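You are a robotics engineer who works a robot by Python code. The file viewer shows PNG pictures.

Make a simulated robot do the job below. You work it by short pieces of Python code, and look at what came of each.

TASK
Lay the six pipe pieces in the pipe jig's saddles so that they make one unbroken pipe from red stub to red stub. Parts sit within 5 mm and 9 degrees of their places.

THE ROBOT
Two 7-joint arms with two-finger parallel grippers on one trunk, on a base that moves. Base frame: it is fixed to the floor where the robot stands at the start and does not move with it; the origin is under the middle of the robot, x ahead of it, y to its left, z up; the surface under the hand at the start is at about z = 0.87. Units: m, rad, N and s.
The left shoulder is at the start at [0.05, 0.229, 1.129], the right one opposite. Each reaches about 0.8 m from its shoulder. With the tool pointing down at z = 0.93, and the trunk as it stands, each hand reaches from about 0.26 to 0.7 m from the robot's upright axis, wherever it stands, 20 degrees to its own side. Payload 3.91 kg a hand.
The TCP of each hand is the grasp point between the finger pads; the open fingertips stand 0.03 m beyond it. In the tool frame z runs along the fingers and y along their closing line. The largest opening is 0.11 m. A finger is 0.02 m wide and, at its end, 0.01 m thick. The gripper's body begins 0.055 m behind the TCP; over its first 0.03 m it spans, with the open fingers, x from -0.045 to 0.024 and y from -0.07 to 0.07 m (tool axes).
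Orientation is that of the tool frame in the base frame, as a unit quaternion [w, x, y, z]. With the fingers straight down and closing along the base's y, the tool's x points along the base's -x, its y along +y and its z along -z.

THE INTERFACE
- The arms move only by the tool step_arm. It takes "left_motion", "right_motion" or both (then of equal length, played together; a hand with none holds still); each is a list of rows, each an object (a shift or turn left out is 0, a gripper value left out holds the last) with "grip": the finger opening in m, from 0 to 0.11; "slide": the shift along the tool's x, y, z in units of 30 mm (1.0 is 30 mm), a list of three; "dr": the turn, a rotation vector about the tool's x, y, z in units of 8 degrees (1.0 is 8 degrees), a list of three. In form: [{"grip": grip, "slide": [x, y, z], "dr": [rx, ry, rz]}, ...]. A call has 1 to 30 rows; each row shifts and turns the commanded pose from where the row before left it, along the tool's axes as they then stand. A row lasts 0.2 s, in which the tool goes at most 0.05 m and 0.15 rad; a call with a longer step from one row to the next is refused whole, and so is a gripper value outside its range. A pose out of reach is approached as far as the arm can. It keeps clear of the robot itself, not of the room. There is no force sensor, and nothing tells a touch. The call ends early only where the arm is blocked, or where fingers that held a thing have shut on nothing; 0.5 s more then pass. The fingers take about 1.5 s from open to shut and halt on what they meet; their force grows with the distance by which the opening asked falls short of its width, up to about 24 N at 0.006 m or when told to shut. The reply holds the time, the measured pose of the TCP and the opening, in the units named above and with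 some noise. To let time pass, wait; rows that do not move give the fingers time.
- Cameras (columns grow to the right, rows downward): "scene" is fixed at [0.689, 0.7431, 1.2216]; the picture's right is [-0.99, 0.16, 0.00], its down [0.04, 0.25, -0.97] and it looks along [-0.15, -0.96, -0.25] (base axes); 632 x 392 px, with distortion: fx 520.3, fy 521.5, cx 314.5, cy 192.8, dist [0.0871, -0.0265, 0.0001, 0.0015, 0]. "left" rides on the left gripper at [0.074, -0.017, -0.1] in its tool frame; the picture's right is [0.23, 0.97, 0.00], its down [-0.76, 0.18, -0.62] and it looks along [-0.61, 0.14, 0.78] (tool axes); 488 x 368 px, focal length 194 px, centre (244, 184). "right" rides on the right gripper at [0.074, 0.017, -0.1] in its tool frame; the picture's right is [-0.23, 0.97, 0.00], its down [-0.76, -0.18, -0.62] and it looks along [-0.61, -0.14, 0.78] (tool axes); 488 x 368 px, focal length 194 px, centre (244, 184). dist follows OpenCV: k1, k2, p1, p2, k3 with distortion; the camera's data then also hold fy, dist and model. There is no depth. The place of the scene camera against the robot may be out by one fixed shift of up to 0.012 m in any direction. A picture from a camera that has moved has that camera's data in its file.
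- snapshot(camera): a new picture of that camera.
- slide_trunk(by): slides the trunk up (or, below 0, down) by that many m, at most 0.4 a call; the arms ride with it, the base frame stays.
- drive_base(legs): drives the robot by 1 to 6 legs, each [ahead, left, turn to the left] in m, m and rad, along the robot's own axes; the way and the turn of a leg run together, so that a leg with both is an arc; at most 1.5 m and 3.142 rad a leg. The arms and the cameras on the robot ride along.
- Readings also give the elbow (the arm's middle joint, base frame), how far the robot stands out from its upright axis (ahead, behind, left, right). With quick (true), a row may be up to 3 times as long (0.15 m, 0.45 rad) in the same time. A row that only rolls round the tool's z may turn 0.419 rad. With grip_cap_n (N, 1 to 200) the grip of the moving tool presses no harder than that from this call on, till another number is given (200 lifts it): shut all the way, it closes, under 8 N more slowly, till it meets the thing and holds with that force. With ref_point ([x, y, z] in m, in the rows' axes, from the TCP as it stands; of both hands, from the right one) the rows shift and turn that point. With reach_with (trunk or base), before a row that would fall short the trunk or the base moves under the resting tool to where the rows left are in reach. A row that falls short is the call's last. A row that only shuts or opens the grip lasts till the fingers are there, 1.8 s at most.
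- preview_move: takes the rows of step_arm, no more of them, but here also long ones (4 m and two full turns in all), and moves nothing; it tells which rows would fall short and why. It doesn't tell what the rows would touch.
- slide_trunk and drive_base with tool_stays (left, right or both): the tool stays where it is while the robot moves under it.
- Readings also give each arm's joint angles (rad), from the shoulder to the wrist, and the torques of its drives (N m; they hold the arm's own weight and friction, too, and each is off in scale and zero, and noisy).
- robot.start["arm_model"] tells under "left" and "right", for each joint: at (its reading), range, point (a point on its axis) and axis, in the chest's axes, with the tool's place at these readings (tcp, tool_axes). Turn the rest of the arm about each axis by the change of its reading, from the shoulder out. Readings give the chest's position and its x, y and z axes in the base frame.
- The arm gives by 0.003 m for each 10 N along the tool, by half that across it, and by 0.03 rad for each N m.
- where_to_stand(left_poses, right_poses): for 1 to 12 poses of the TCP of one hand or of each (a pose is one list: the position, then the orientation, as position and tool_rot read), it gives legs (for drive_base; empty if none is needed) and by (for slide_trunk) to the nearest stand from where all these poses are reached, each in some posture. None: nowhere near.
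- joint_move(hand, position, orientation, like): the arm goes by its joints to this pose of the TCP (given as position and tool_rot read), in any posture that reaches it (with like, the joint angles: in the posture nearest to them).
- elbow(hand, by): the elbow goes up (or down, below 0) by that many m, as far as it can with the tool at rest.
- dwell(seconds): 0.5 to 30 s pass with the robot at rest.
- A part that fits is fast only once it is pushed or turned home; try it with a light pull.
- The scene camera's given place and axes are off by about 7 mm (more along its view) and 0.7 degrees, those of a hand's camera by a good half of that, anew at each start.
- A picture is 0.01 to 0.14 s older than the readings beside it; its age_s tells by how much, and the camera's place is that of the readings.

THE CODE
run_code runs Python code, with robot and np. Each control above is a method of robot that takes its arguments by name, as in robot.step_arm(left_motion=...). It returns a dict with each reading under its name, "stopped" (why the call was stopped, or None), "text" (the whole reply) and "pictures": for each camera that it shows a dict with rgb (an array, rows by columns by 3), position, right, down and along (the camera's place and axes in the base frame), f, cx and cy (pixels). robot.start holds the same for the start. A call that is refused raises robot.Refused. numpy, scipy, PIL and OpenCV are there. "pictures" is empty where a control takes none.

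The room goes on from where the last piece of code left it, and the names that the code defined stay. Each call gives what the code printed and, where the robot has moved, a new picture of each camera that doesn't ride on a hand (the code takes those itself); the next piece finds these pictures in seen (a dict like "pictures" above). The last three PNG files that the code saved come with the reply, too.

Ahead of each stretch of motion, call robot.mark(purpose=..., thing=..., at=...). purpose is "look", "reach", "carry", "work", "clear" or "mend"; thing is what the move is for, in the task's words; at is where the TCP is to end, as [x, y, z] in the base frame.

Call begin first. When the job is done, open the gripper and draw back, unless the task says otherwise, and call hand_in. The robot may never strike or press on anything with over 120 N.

Request:
begin()

```text
The code runs in /workdir/runs/start0.
t: 0.0
left_position: [0.4141, 0.2263, 1.1244]
left_tool_rot: [0.0, 0.0, 1.0, 0.001]
left_opening: 0.1099
left_joint angles: [1.784, 0.852, -1.236, 1.812, 1.848, -2.011, 1.047]
left_joint torques: [11.67, -1.43, 4.09, -1.64, 0.0, -0.09, 0.0]
left_elbow: [0.2603, 0.4507, 1.182]
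right_position: [0.4942, -0.1973, 1.141]
right_tool_rot: [0.0, 0.0, 1.0, 0.0]
right_opening: 0.1101
right_joint angles: [1.822, 0.611, -1.299, 1.415, -1.415, 2.011, -2.272]
right_joint torques: [15.56, -0.94, 4.74, -1.11, 0.13, 0.04, 0.11]
right_elbow: [0.3037, -0.3905, 1.1994]
trunk travel left (down, up): [-0.349, 0.154]
robot x, y, heading: [0.0025, -0.0013, 0.002]
stands out: [0.543, 0.295, 0.519, 0.461]
chest position: [-0.0017, -0.0009, 1.1291]
chest axes: [[1.0, 0.0, 0.0], [0.0, 1.0, 0.0], [0.0, 0.0, 1.0]]
at 0 s; pictures: scene
```

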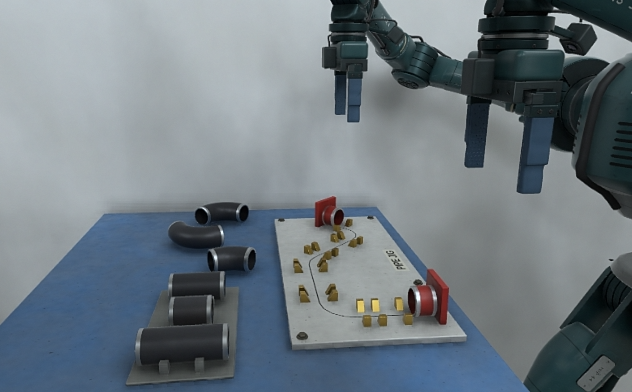

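```python
from PIL import Image
import cv2, json
print(robot.start.keys())
def save(p,name,s=2):
    im=Image.fromarray(p['rgb']); im=im.resize((im.width*s,im.height*s),Image.LANCZOS); im.save(name)
P={}
for c in ['scene','left','right']:
    r=robot.snapshot(camera=c)
    p=r['pictures'][c]; P[c]=p
    print(c,{k:v for k,v in p.items() if k!='rgb'})
    save(p,c+'.png',3 if c!='scene' else 2)
print(robot.start['arm_model'])
print(r.keys())
```

```text
dict_keys(['stopped', 'text', 't', 'left_position', 'left_tool_rot', 'left_opening', 'left_joint angles', 'left_joint torques', 'left_elbow', 'right_position', 'right_tool_rot', 'right_opening', 'right_joint angles', 'right_joint torques', 'right_elbow', 'trunk travel left (down, up)', 'robot x, y, heading', 'stands out', 'chest position', 'chest axes', 'pictures', 'arm_model'])
scene {'position': array([0.689 , 0.7431, 1.2216]), 'right': array([-0.9879,  0.1553,  0.    ]), 'down': array([ 0.0393,  0.2496, -0.9675]), 'along': array([-0.1503, -0.9558, -0.2527]), 'f': 520.3, 'cx': 314.5, 'cy': 192.8, 'fy': 521.5, 'dist': array([ 0.0871, -0.0265,  0.0001,  0.0015,  0.    ]), 'model': 'radial', 'age_s': 0.025}
left {'position': array([0.3418, 0.2095, 1.2233]), 'right': array([-0.2265,  0.974 , -0.001 ]), 'down': array([0.7612, 0.1777, 0.6238]), 'along': array([ 0.6078,  0.1405, -0.7816]), 'f': 194.4, 'cx': 244.0, 'cy': 184.0, 'age_s': 0.029}
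right {'position': array([ 0.4221, -0.1803,  1.2416]), 'right': array([ 2.274e-01,  9.738e-01, -2.000e-04]), 'down': array([ 0.7619, -0.1779,  0.6228]), 'along': array([ 0.6064, -0.1418, -0.7824]), 'f': 194.4, 'cx': 244.0, 'cy': 184.0, 'age_s': 0.034}
{'left': {'at': [1.7846, 0.85137, -1.23552, 1.81113, 1.849, -2.0101, 1.04702], 'range': [[-1.15192, 2.96706], [-0.40143, 2.56563], [-2.56563, 2.56563], [0.03491, 2.51327], [-2.86234, 2.86234], [-2.00713, 2.00713], [-3.00197, 3.00197]], 'point': [[0.05, 0.1646, 0.0], [0.05, 0.229, 0.0], [0.1099, 0.299, 0.013], [0.2621, 0.4497, 0.0528], [0.3211, 0.3862, 0.0986], [0.4135, 0.2263, 0.1854], [0.4135, 0.2263, 0.1304]], 'axis': [[0.0, -1.0, 0.0], [-0.2122, 0.0, 0.9772], [-0.644, -0.7522, -0.1398], [0.4422, -0.2168, -0.8703], [-0.4531, 0.7834, -0.4254], [-0.8657, -0.5005, 0.0003], [0.0002, 0.0003, 1.0]], 'slides': [False, False, False, False, False, False, False], 'tcp': [0.4135, 0.2263, -0.0046], 'tool_axes': [[-1.0, -0.0004, 0.0002], [-0.0004, 1.0, -0.0003], [-0.0002, -0.0003, -1.0]]}, 'right': {'at': [1.82282, 0.61052, -1.29783, 1.41564, -1.41511, 2.00992, -2.27259], 'range': [[-1.15192, 2.96706], [-0.40143, 2.56563], [-2.56563, 2.56563], [0.03491, 2.51327], [-2.86234, 2.86234], [-2.00713, 2.00713], [-3.00197, 3.00197]], 'point': [[0.05, -0.1646, 0.0], [0.05, -0.229, 0.0], [0.1238, -0.2823, 0.019], [0.3053, -0.391, 0.0713], [0.3757, -0.3384, 0.1149], [0.4949, -0.1975, 0.2017], [0.4949, -0.1974, 0.1467]], 'axis': [[0.0, -1.0, 0.0], [0.2493, 0.0, -0.9684], [0.7935, -0.5733, 0.2043], [-0.3897, -0.2208, 0.8941], [0.5845, 0.6909, 0.4254], [-0.7635, 0.6458, 0.0002], [0.0, 0.0003, -1.0]], 'slides': [False, False, False, False, False, False, False], 'tcp': [0.4949, -0.1974, 0.0117], 'tool_axes': [[-1.0, 0.0003, 0.0], [0.0003, 1.0, 0.0003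], [0.0, 0.0003, -1.0]]}}
dict_keys(['stopped', 'text', 'taken', 'pictures'])
at 0 s; pictures: scene.png, left.png, right.png
```

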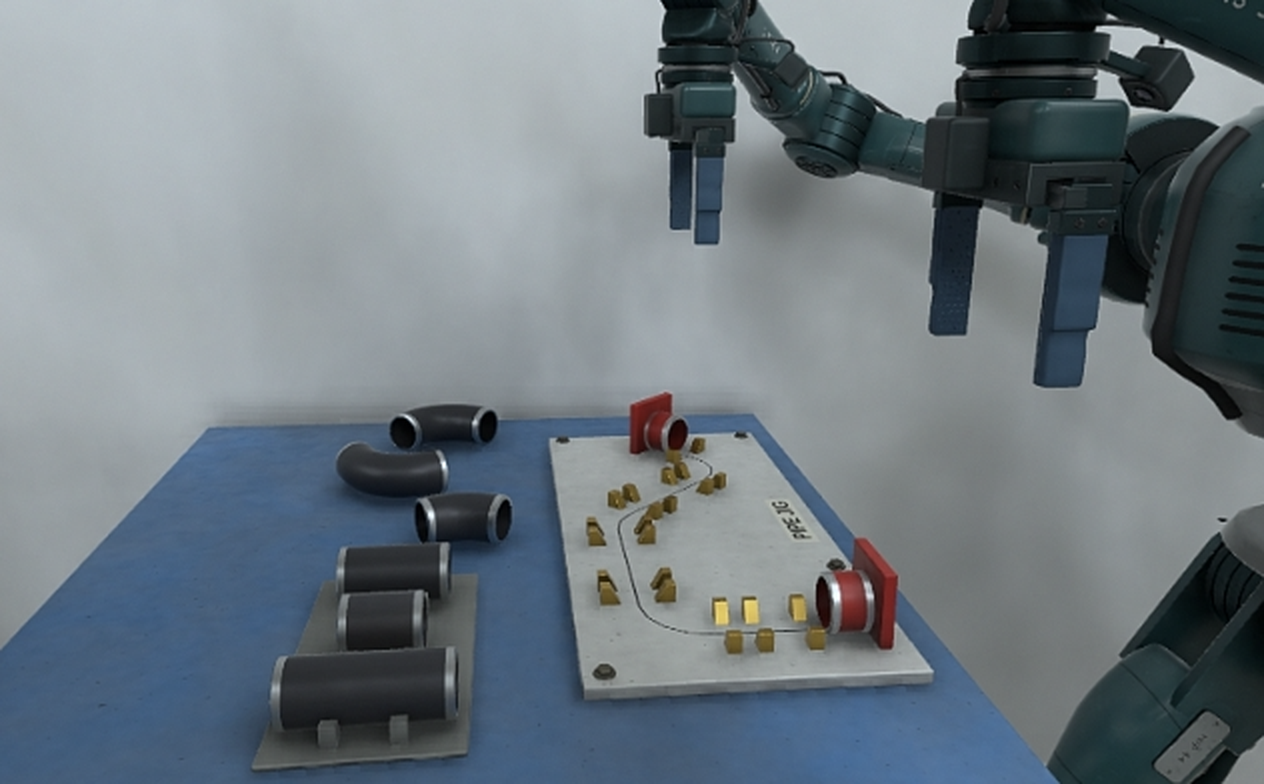

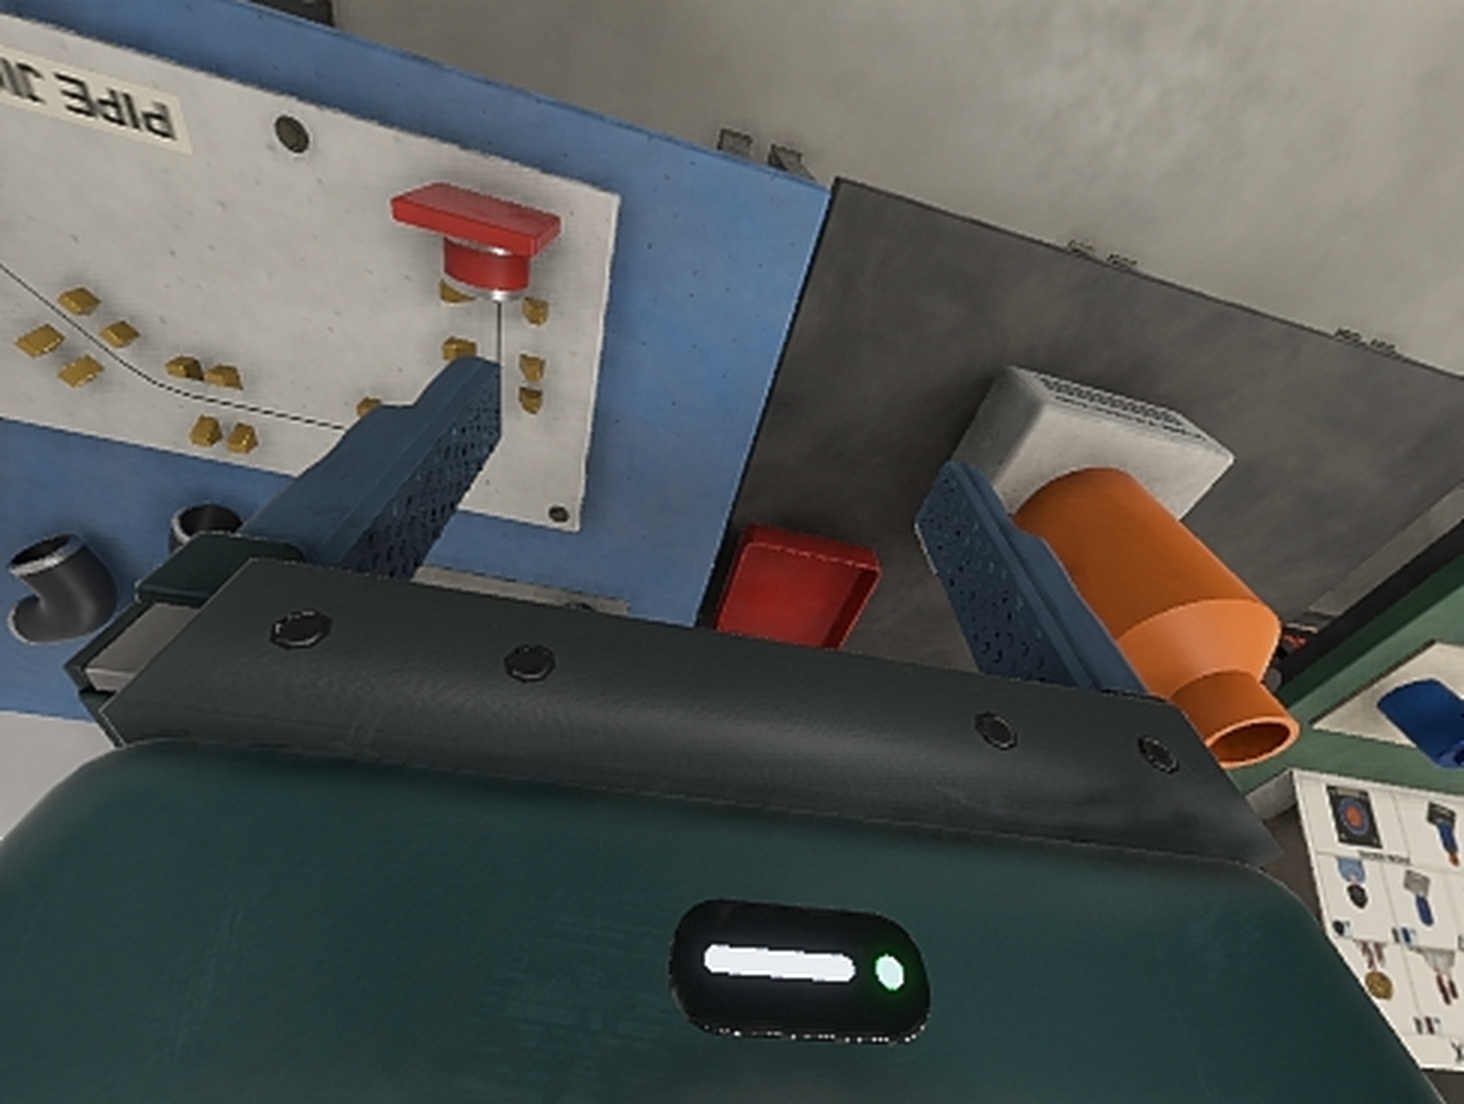

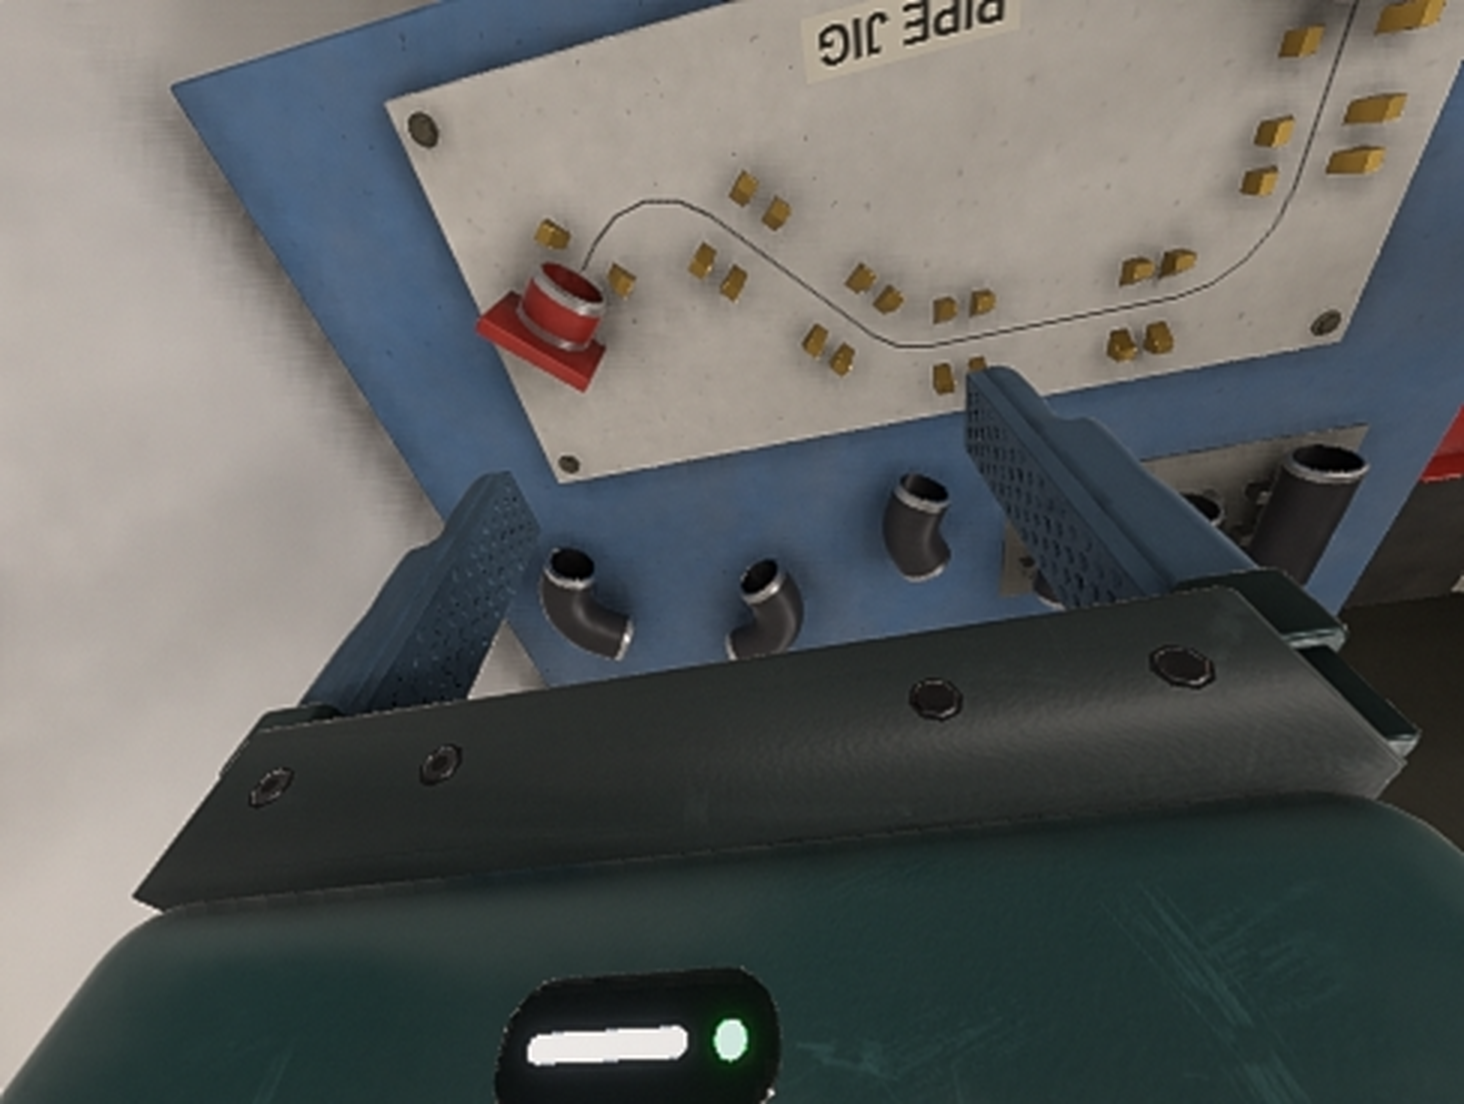

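```python
def snap(c,n=6):
    ims=[];ps=[]
    for i in range(n):
        p=robot.snapshot(camera=c)['pictures'][c]; ims.append(p['rgb'].astype(np.float32)); ps.append(p)
    q=dict(ps[-1]); q['rgb']=np.clip(np.mean(ims,0)+.5,0,255).astype(np.uint8)
    for k in ['position','right','down','along']:
        q[k]=np.mean([np.array(p[k]) for p in ps],0)
    return q
def proj(p,X):
    X=np.asarray(X,float); d=X-p['position']
    z=d@p['along']; x=d@p['right']/z; y=d@p['down']/z
    if 'dist' in p:
        k1,k2,p1,p2,k3=p['dist']; r2=x*x+y*y; f=1+k1*r2+k2*r2**2+k3*r2**3
        x,y=x*f+2*p1*x*y+p2*(r2+2*x*x), y*f+p1*(r2+2*y*y)+2*p2*x*y
    return np.stack([p['f']*x+p['cx'],p.get('fy',p['f'])*y+p['cy']],-1)
def ray(p,uv):
    uv=np.asarray(uv,float)
    x=(uv[...,0]-p['cx'])/p['f']; y=(uv[...,1]-p['cy'])/p.get('fy',p['f'])
    if 'dist' in p:
        k1,k2,p1,p2,k3=p['dist']; x0,y0=x.copy(),y.copy()
        for i in range(10):
            r2=x*x+y*y; f=1+k1*r2+k2*r2**2+k3*r2**3
            x,y=(x0-2*p1*x*y-p2*(r2+2*x*x))/f,(y0-p1*(r2+2*y*y)-2*p2*x*y)/f
    d=x[...,None]*p['right']+y[...,None]*p['down']+p['along']
    return d/np.linalg.norm(d,axis=-1,keepdims=True)
def onz(p,uv,z):
    d=ray(p,uv); t=(z-p['position'][2])/d[...,2]
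    return p['position']+t[...,None]*d
def tri(obs):
    A=np.zeros((3,3));b=np.zeros(3)
    for p,uv in obs:
        d=ray(p,uv); M=np.eye(3)-np.outer(d,d); A+=M;b+=M@p['position']
    X=np.linalg.solve(A,b)
    return X,[np.round(proj(p,X)-uv,1) for p,uv in obs]
def crop(p,box,s,name=None,grid=10):
    x0,y0,x1,y1=box
    im=cv2.resize(p['rgb'][y0:y1,x0:x1],None,fx=s,fy=s,interpolation=cv2.INTER_CUBIC).copy()
    if grid:
        for x in range((x0//grid+1)*grid,x1,grid):
            X=int((x-x0+.5)*s); cv2.line(im,(X,0),(X,6),(255,255,0),1)
            if x%(2*grid)==0: cv2.putText(im,str(x),(X-12,18),0,.4,(255,255,0),1)
        for y in range((y0//grid+1)*grid,y1,grid):
            Y=int((y-y0+.5)*s); cv2.line(im,(0,Y),(6,Y),(255,255,0),1)
            if y%(2*grid)==0: cv2.putText(im,str(y),(8,Y+4),0,.4,(255,255,0),1)
    if name: Image.fromarray(im).save(name)
    return im
S0=snap('scene',12);L0=snap('left',12);R0=snap('right',12)
for p in (S0,L0,R0): print({k:v for k,v in p.items() if k!='rgb'})
crop(S0,(262,188,482,358),6,'a.png');crop(S0,(115,192,275,392),6,'b.png');crop(R0,(120,0,488,230),4,'c.png');
```

```text
{'position': array([0.689 , 0.7431, 1.2216]), 'right': array([-0.9879,  0.1553,  0.    ]), 'down': array([ 0.0393,  0.2496, -0.9675]), 'along': array([-0.1503, -0.9558, -0.2527]), 'f': 520.3, 'cx': 314.5, 'cy': 192.8, 'fy': 521.5, 'dist': array([ 0.0871, -0.0265,  0.0001,  0.0015,  0.    ]), 'model': 'radial', 'age_s': 0.025}
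{'position': array([0.3418, 0.2095, 1.2233]), 'right': array([-0.2265,  0.974 , -0.001 ]), 'down': array([0.7612, 0.1777, 0.6238]), 'along': array([ 0.6078,  0.1405, -0.7816]), 'f': 194.4, 'cx': 244.0, 'cy': 184.0, 'age_s': 0.029}
{'position': array([ 0.4221, -0.1803,  1.2416]), 'right': array([ 2.274e-01,  9.738e-01, -2.000e-04]), 'down': array([ 0.7619, -0.1779,  0.6228]), 'along': array([ 0.6064, -0.1418, -0.7824]), 'f': 194.4, 'cx': 244.0, 'cy': 184.0, 'age_s': 0.034}
at 0 s; pictures: a.png, b.png, c.png
```

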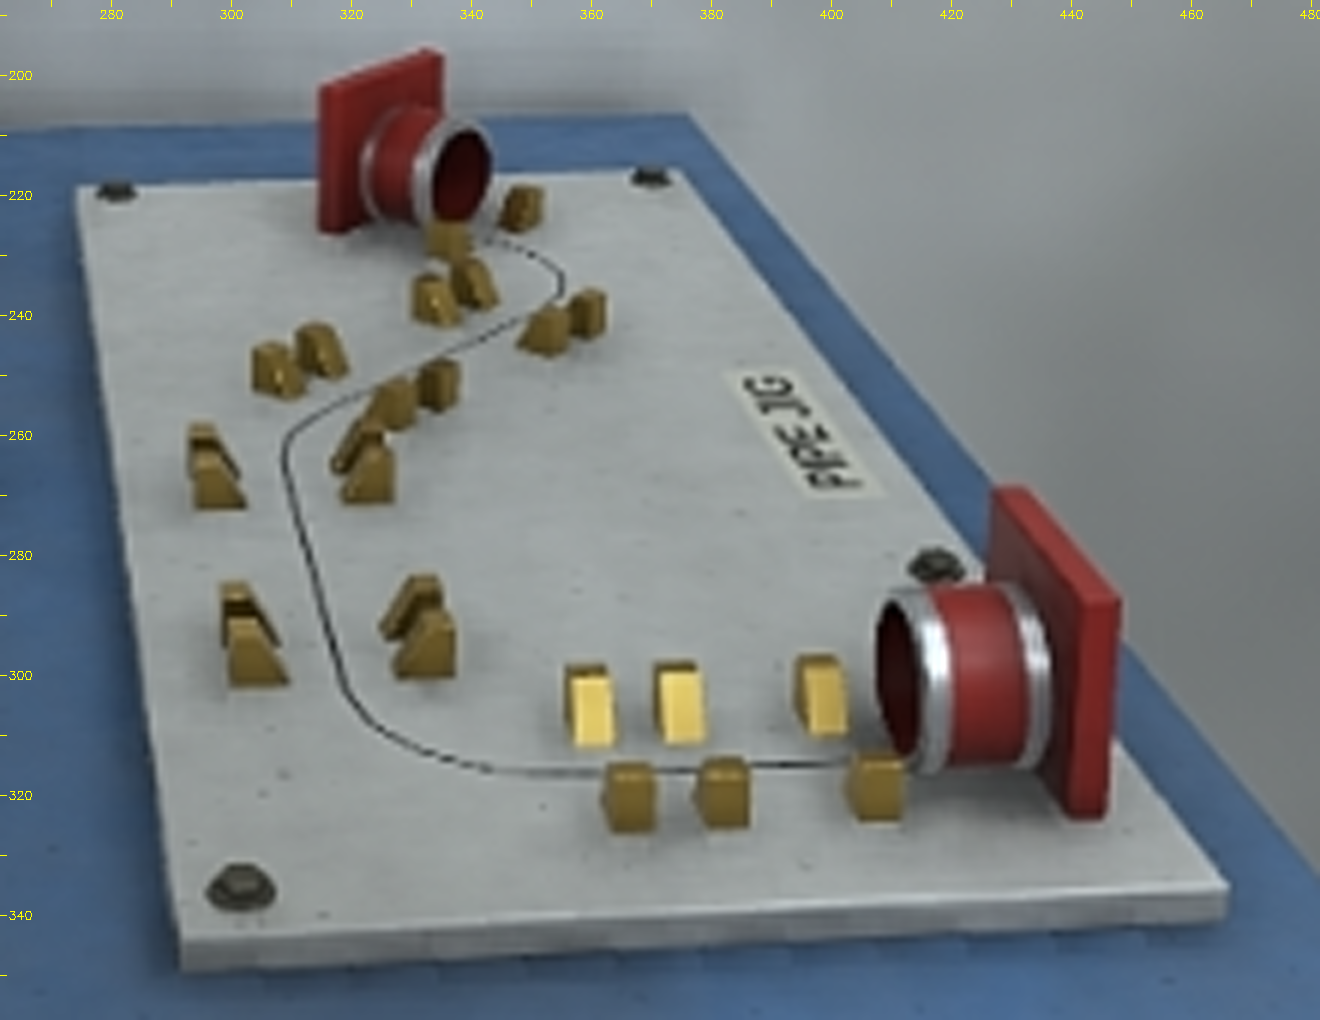

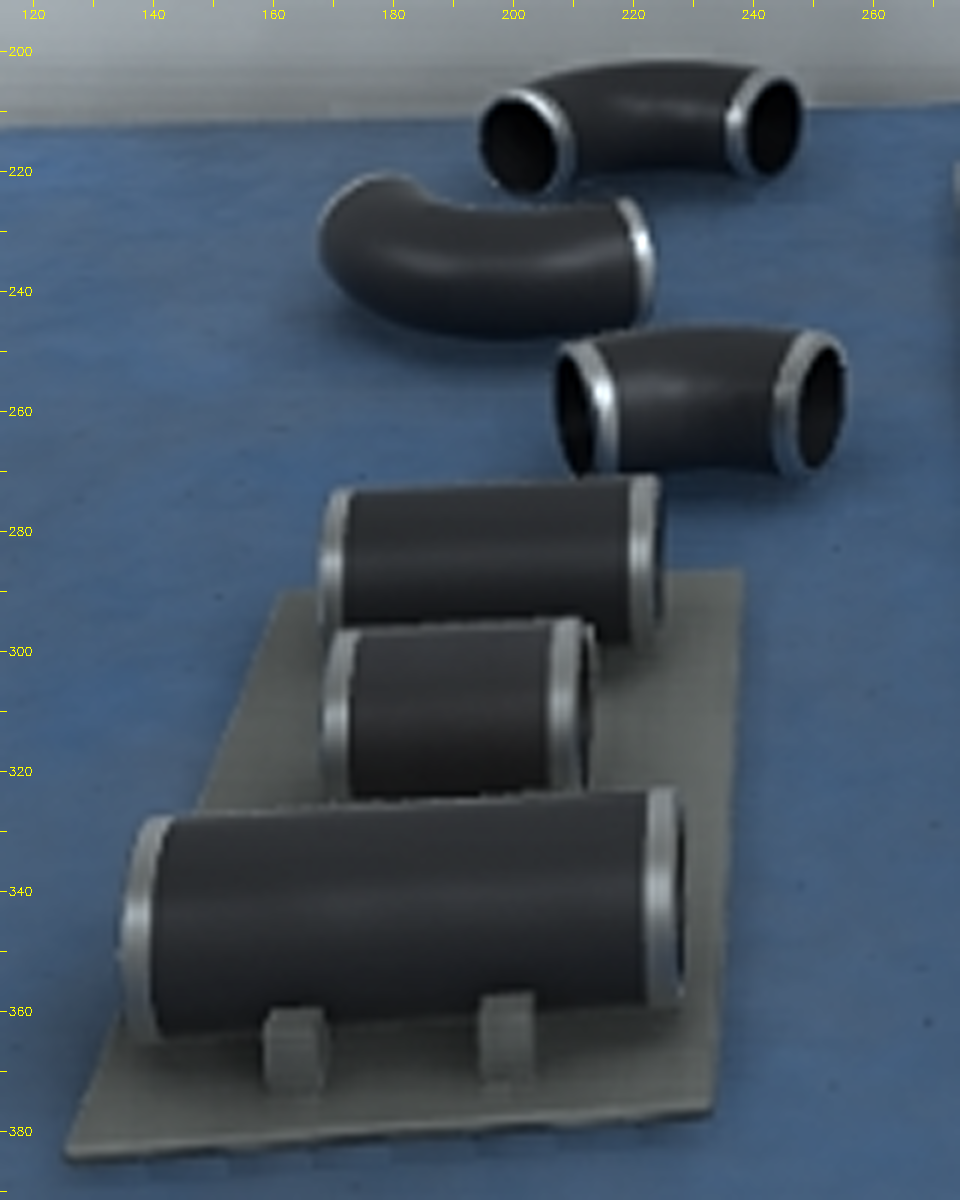

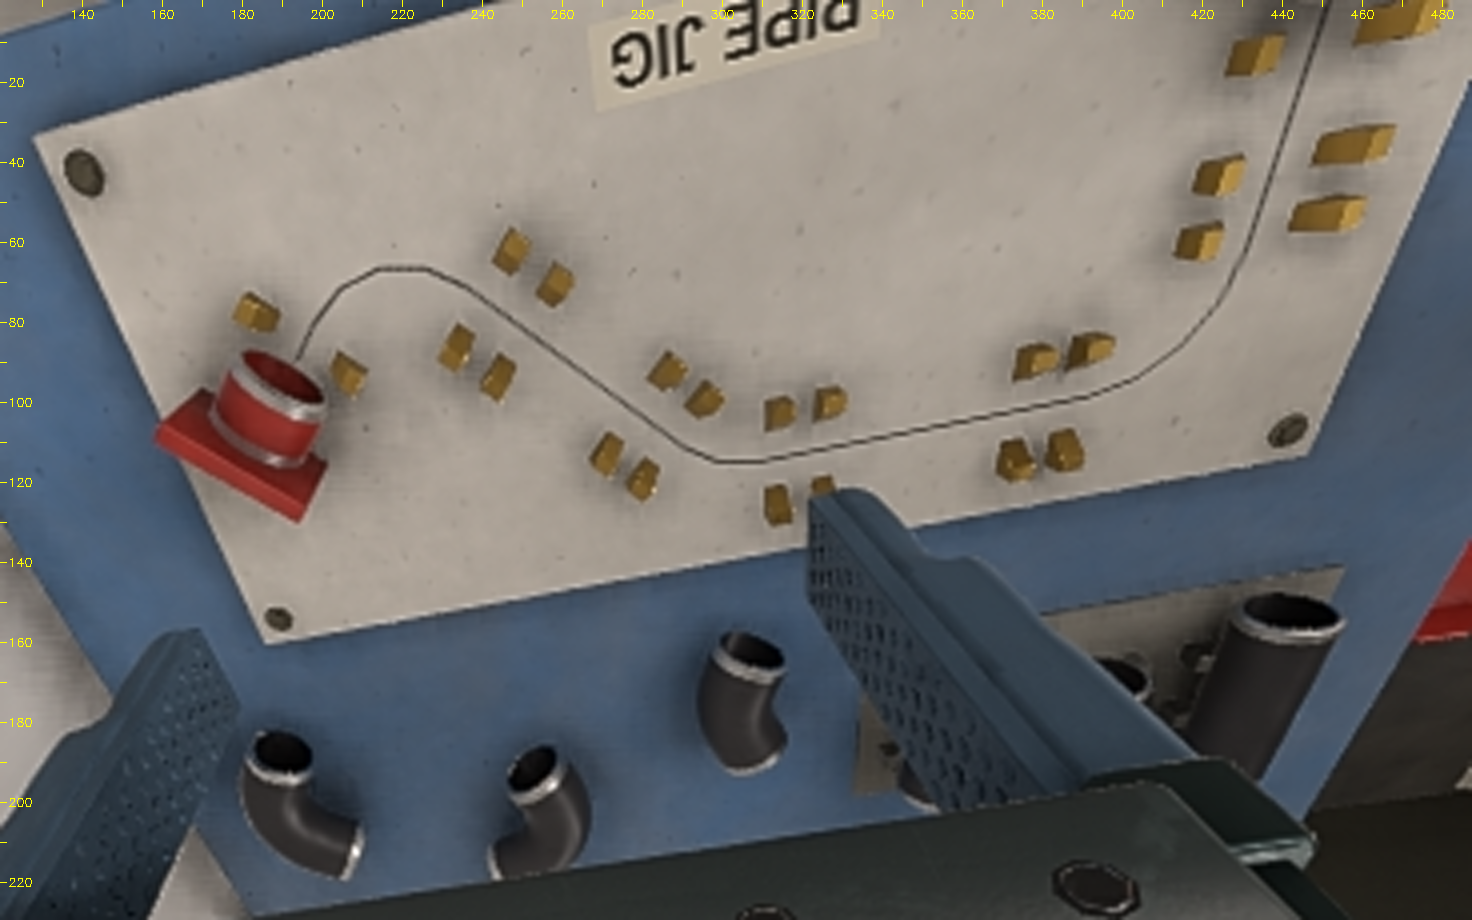

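```python
crop(L0,(0,0,290,230),5,'a.png')
def c2p(X,Y,box,s): return np.array([X/s-.5+box[0],Y/s-.5+box[1]])
sa=lambda X,Y:c2p(X,Y,(262,188),6); ra=lambda X,Y:c2p(X,Y,(120,0),4); la=lambda X,Y:c2p(X,Y,(0,0),3)
print('c1 near,-y',tri([(S0,sa(682,171)),(R0,ra(33,137))]))
print('c2 far,-y',tri([(S0,sa(75,187)),(R0,ra(265,645))]))
print('c3 far,+y',tri([(S0,sa(180,936)),(R0,ra(1307,455)),(L0,la(579,530))]))
print('c4 near,+y',tri([(S0,sa(1227,884)),(L0,la(617,196))]))
print('table',tri([(S0,sa(690,114)),(R0,c2p(171,88,(0,0),3))]))
def ortho(p,z,xr,yr,res=0.0005):
    xs=np.arange(xr[1],xr[0],-res); ys=np.arange(yr[1],yr[0],-res)
    X,Y=np.meshgrid(xs,ys,indexing='ij')
    uv=proj(p,np.stack([X,Y,np.full_like(X,z)],-1)).astype(np.float32)
    im=cv2.remap(p['rgb'],uv[...,0],uv[...,1],cv2.INTER_CUBIC).copy()
    for x in np.arange(np.ceil(xr[0]/.05)*.05,xr[1],.05):
        r=int(round((xr[1]-x)/res)); cv2.line(im,(0,r),(10,r),(255,255,0),1); cv2.putText(im,'%.2f'%x,(12,r+4),0,.4,(255,255,0),1)
    for y in np.arange(np.ceil(yr[0]/.05)*.05,yr[1],.05):
        c=int(round((yr[1]-y)/res)); cv2.line(im,(c,0),(c,10),(255,255,0),1); cv2.putText(im,'%.2f'%y,(c-15,22),0,.4,(255,255,0),1)
    return im
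Image.fromarray(ortho(R0,.88,(.3,.9),(-.55,.2))).save('b.png')
Image.fromarray(ortho(L0,.88,(.3,.9),(-.55,.2))).save('c.png')
```

```text
c1 near,-y (array([ 0.38310827, -0.34972576,  0.87354118]), [array([-2.1, -0.2]), array([-0.9, -4. ])])
c2 far,-y (array([ 0.60906462, -0.35404528,  0.87793438]), [array([-1. , -0.6]), array([ 0. , -1.2])])
c3 far,+y (array([0.62462123, 0.15682561, 0.87298879]), [array([ 1.2, -0.3]), array([-2. , -1.6]), array([0.5, 2.2])])
c4 near,+y (array([0.39785087, 0.16031991, 0.86822961]), [array([-0.7, -0.3]), array([ 0.4, -0.5])])
table (array([ 0.35145976, -0.45539487,  0.86430478]), [array([-2.3, -0.2]), array([-1.9, -4.9])])
at 0 s; pictures: a.png, b.png, c.png
```

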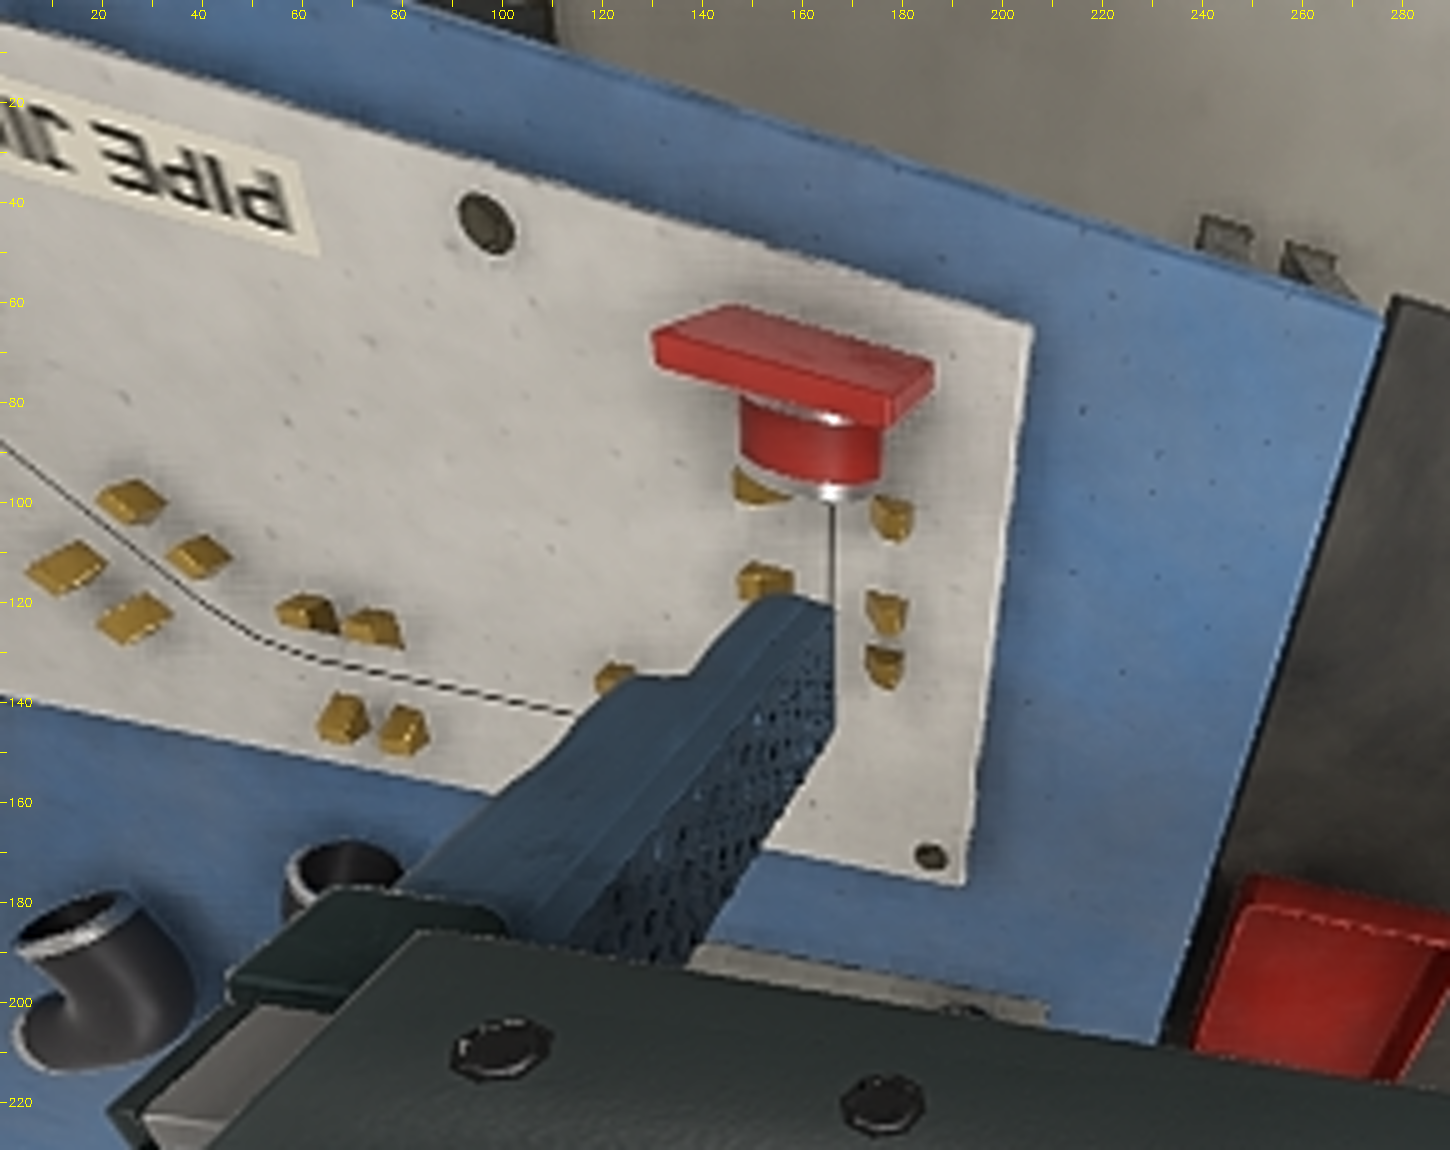

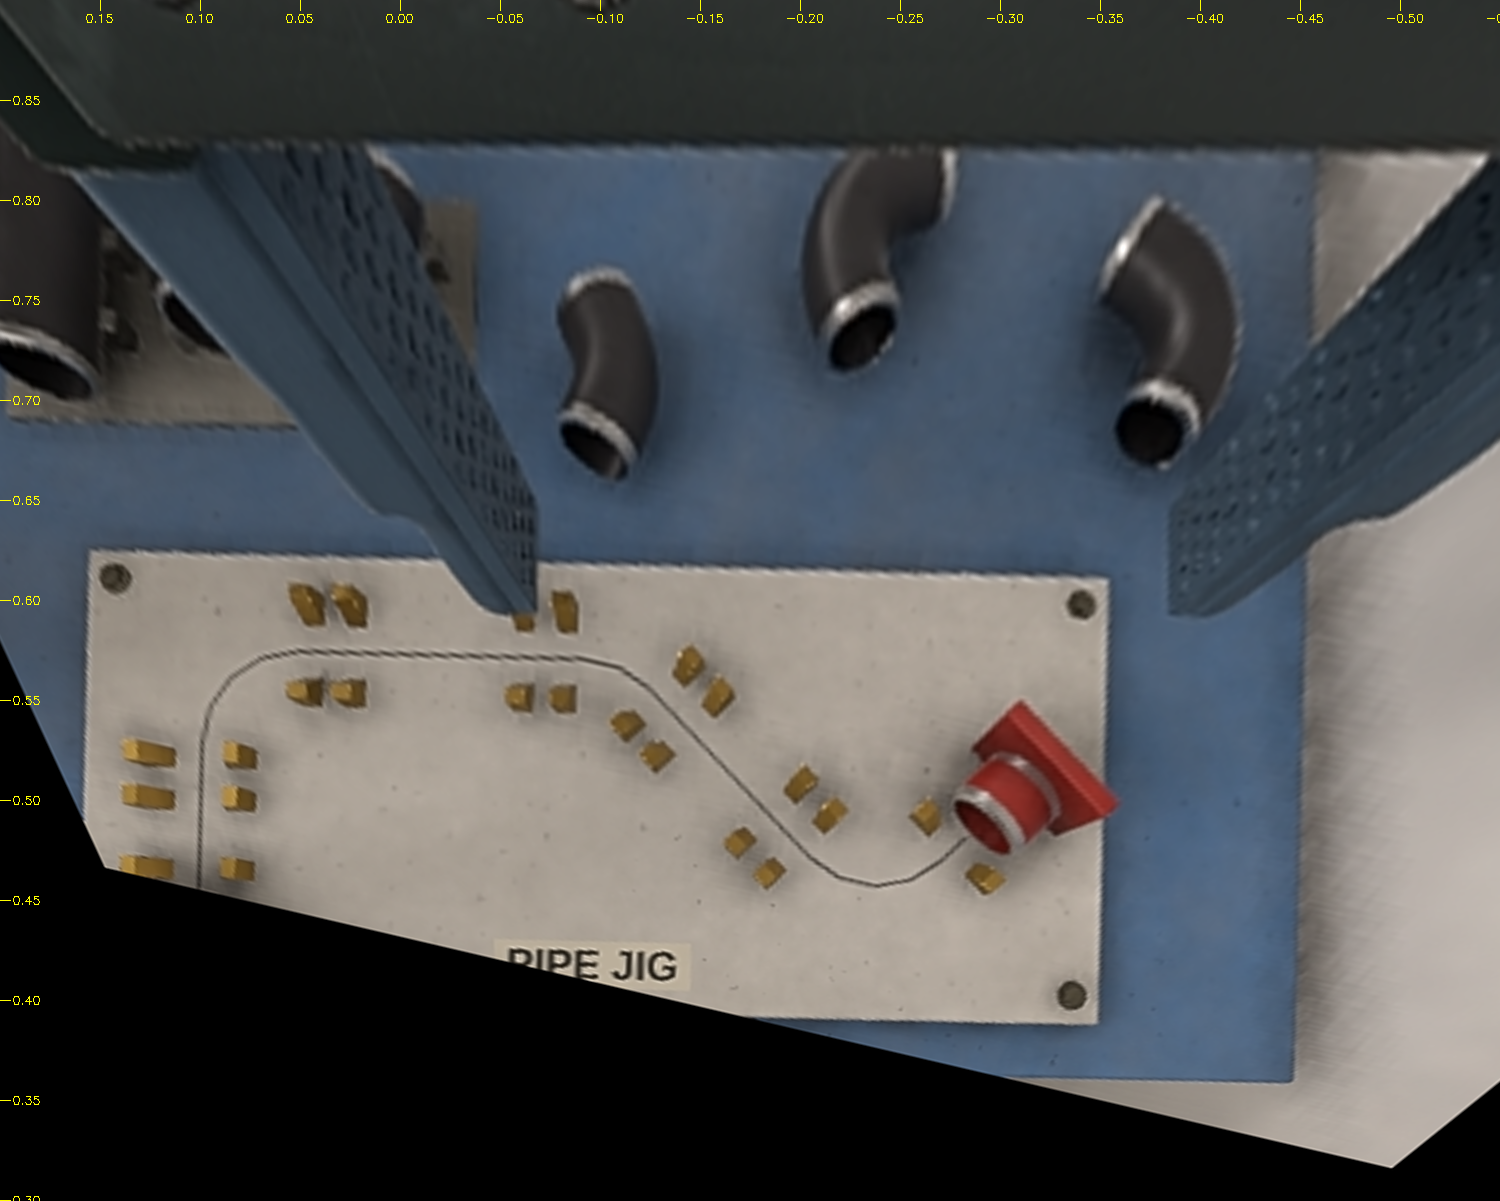

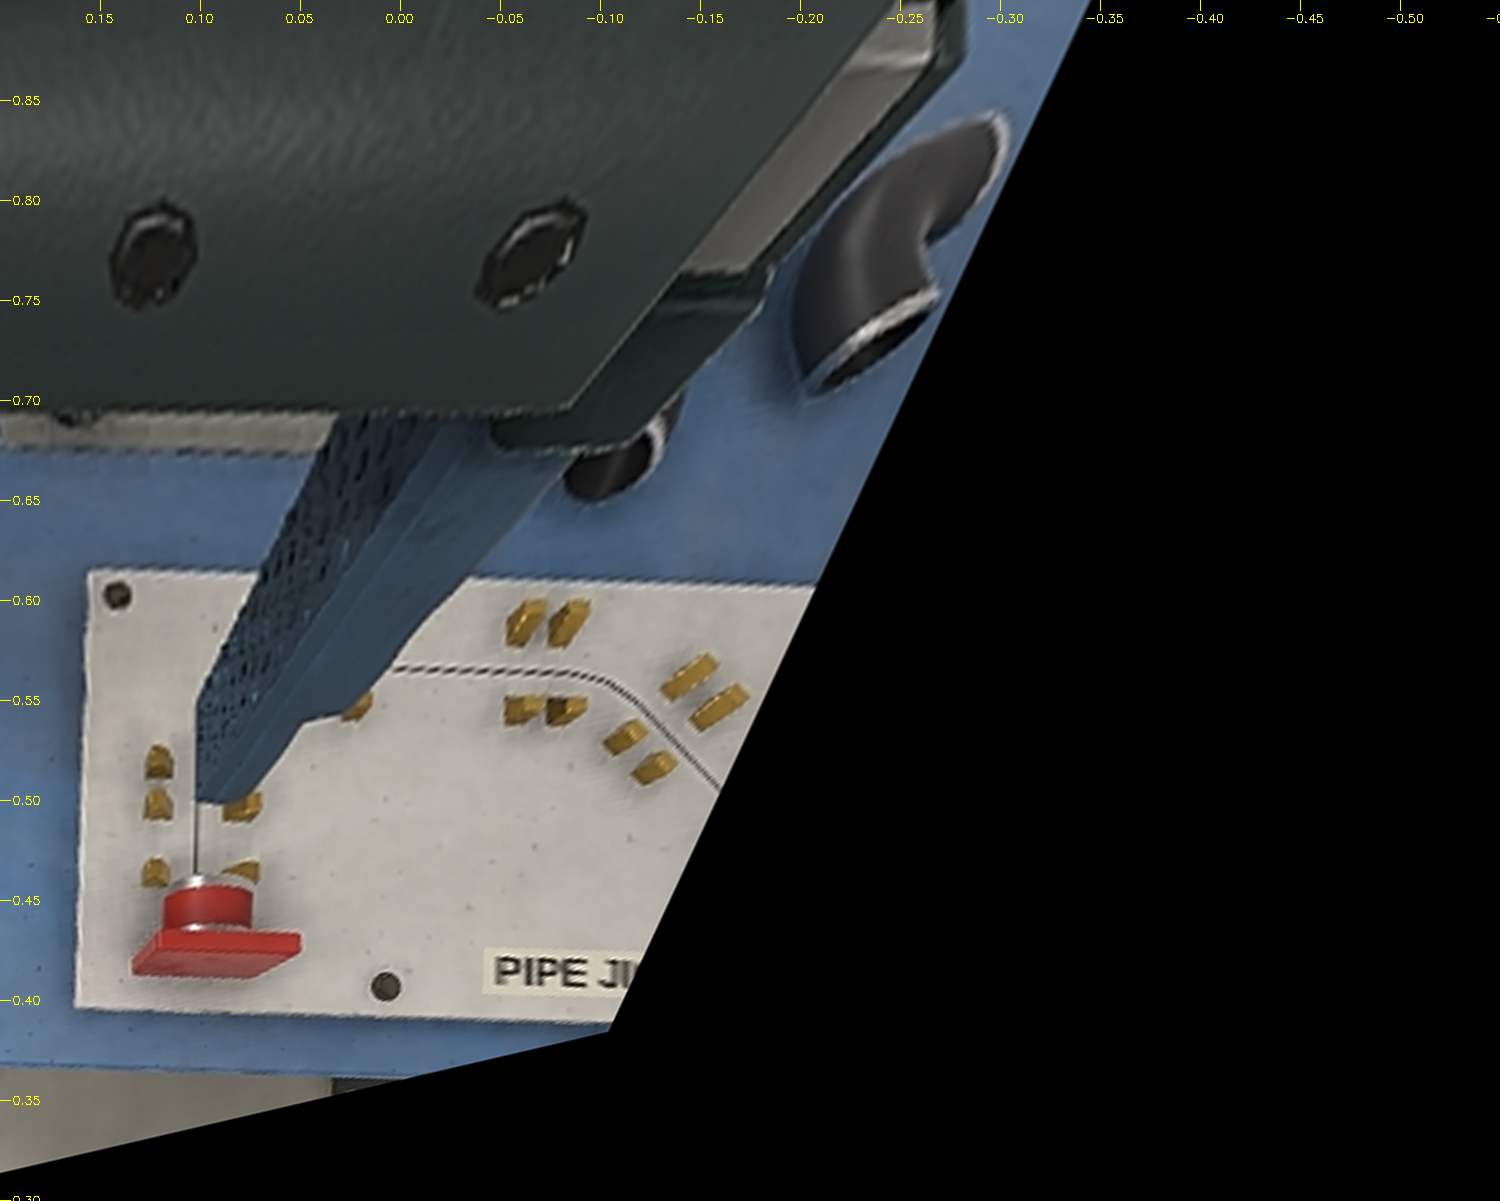

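```python
from scipy.spatial.transform import Rotation as Rot
def q2R(q): return Rot.from_quat([q[1],q[2],q[3],q[0]]).as_matrix()
def R2q(R):
    q=Rot.from_matrix(R).as_quat(); return [q[3],q[0],q[1],q[2]]
RD=np.diag([-1.,1,-1])
def Rz(a): return Rot.from_euler('z',a,degrees=True).as_matrix()
def down(yaw): return Rz(yaw)@RD
def pose(p,yaw): return [float(v) for v in list(p)+R2q(down(yaw))]
print(robot.where_to_stand(left_poses=[pose((.745,.15,.9),0),pose((.745,.01,.9),0),pose((.48,.1,.91),0),pose((.572,-.018,.91),-90),pose((.515,-.165,.91),45)],
  right_poses=[pose((.77,-.22,.9),-30),pose((.72,-.39,.9),0),pose((.558,.08,.91),-45),pose((.458,-.24,.91),90)])['text'])
for z in (0,.1,.2,.3): print(z,onz(L0,[110,4],z),onz(L0,[244,44],z),onz(L0,[261,49],z))
print(onz(L0,[276,63],.87))
im=crop(L0,(60,0,300,80),6,None); Image.fromarray(np.clip(255*(im/255.)**.6,0,255).astype(np.uint8)).save('a.png')
im=crop(S0,(480,200,632,392),5,None); Image.fromarray(np.clip(255*(im/255.)**.6,0,255).astype(np.uint8)).save('b.png')
im=crop(S0,(310,20,570,210),5,None); Image.fromarray(np.clip(255*(im/255.)**.6,0,255).astype(np.uint8)).save('c.png')
```

```text
legs: [[0.225, -0.075, 0.0]]
by: 0.1
0 [ 0.39502871 -0.41670529  0.        ] [0.40104559 0.22195002 0.        ] [0.40159326 0.31248078 0.        ]
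0.1 [ 0.39067747 -0.36551545  0.1       ] [0.3962025  0.22093228 0.1       ] [0.39670539 0.3040625  0.1       ]
0.2 [ 0.38632623 -0.31432561  0.2       ] [0.3913594  0.21991454 0.2       ] [0.39181753 0.29564423 0.2       ]
0.3 [ 0.38197499 -0.26313578  0.3       ] [0.38651631 0.2188968  0.3       ] [0.38692966 0.28722595 0.3       ]
[0.37100642 0.26693935 0.87      ]
at 0 s; pictures: scene, a.png, b.png, c.png
```

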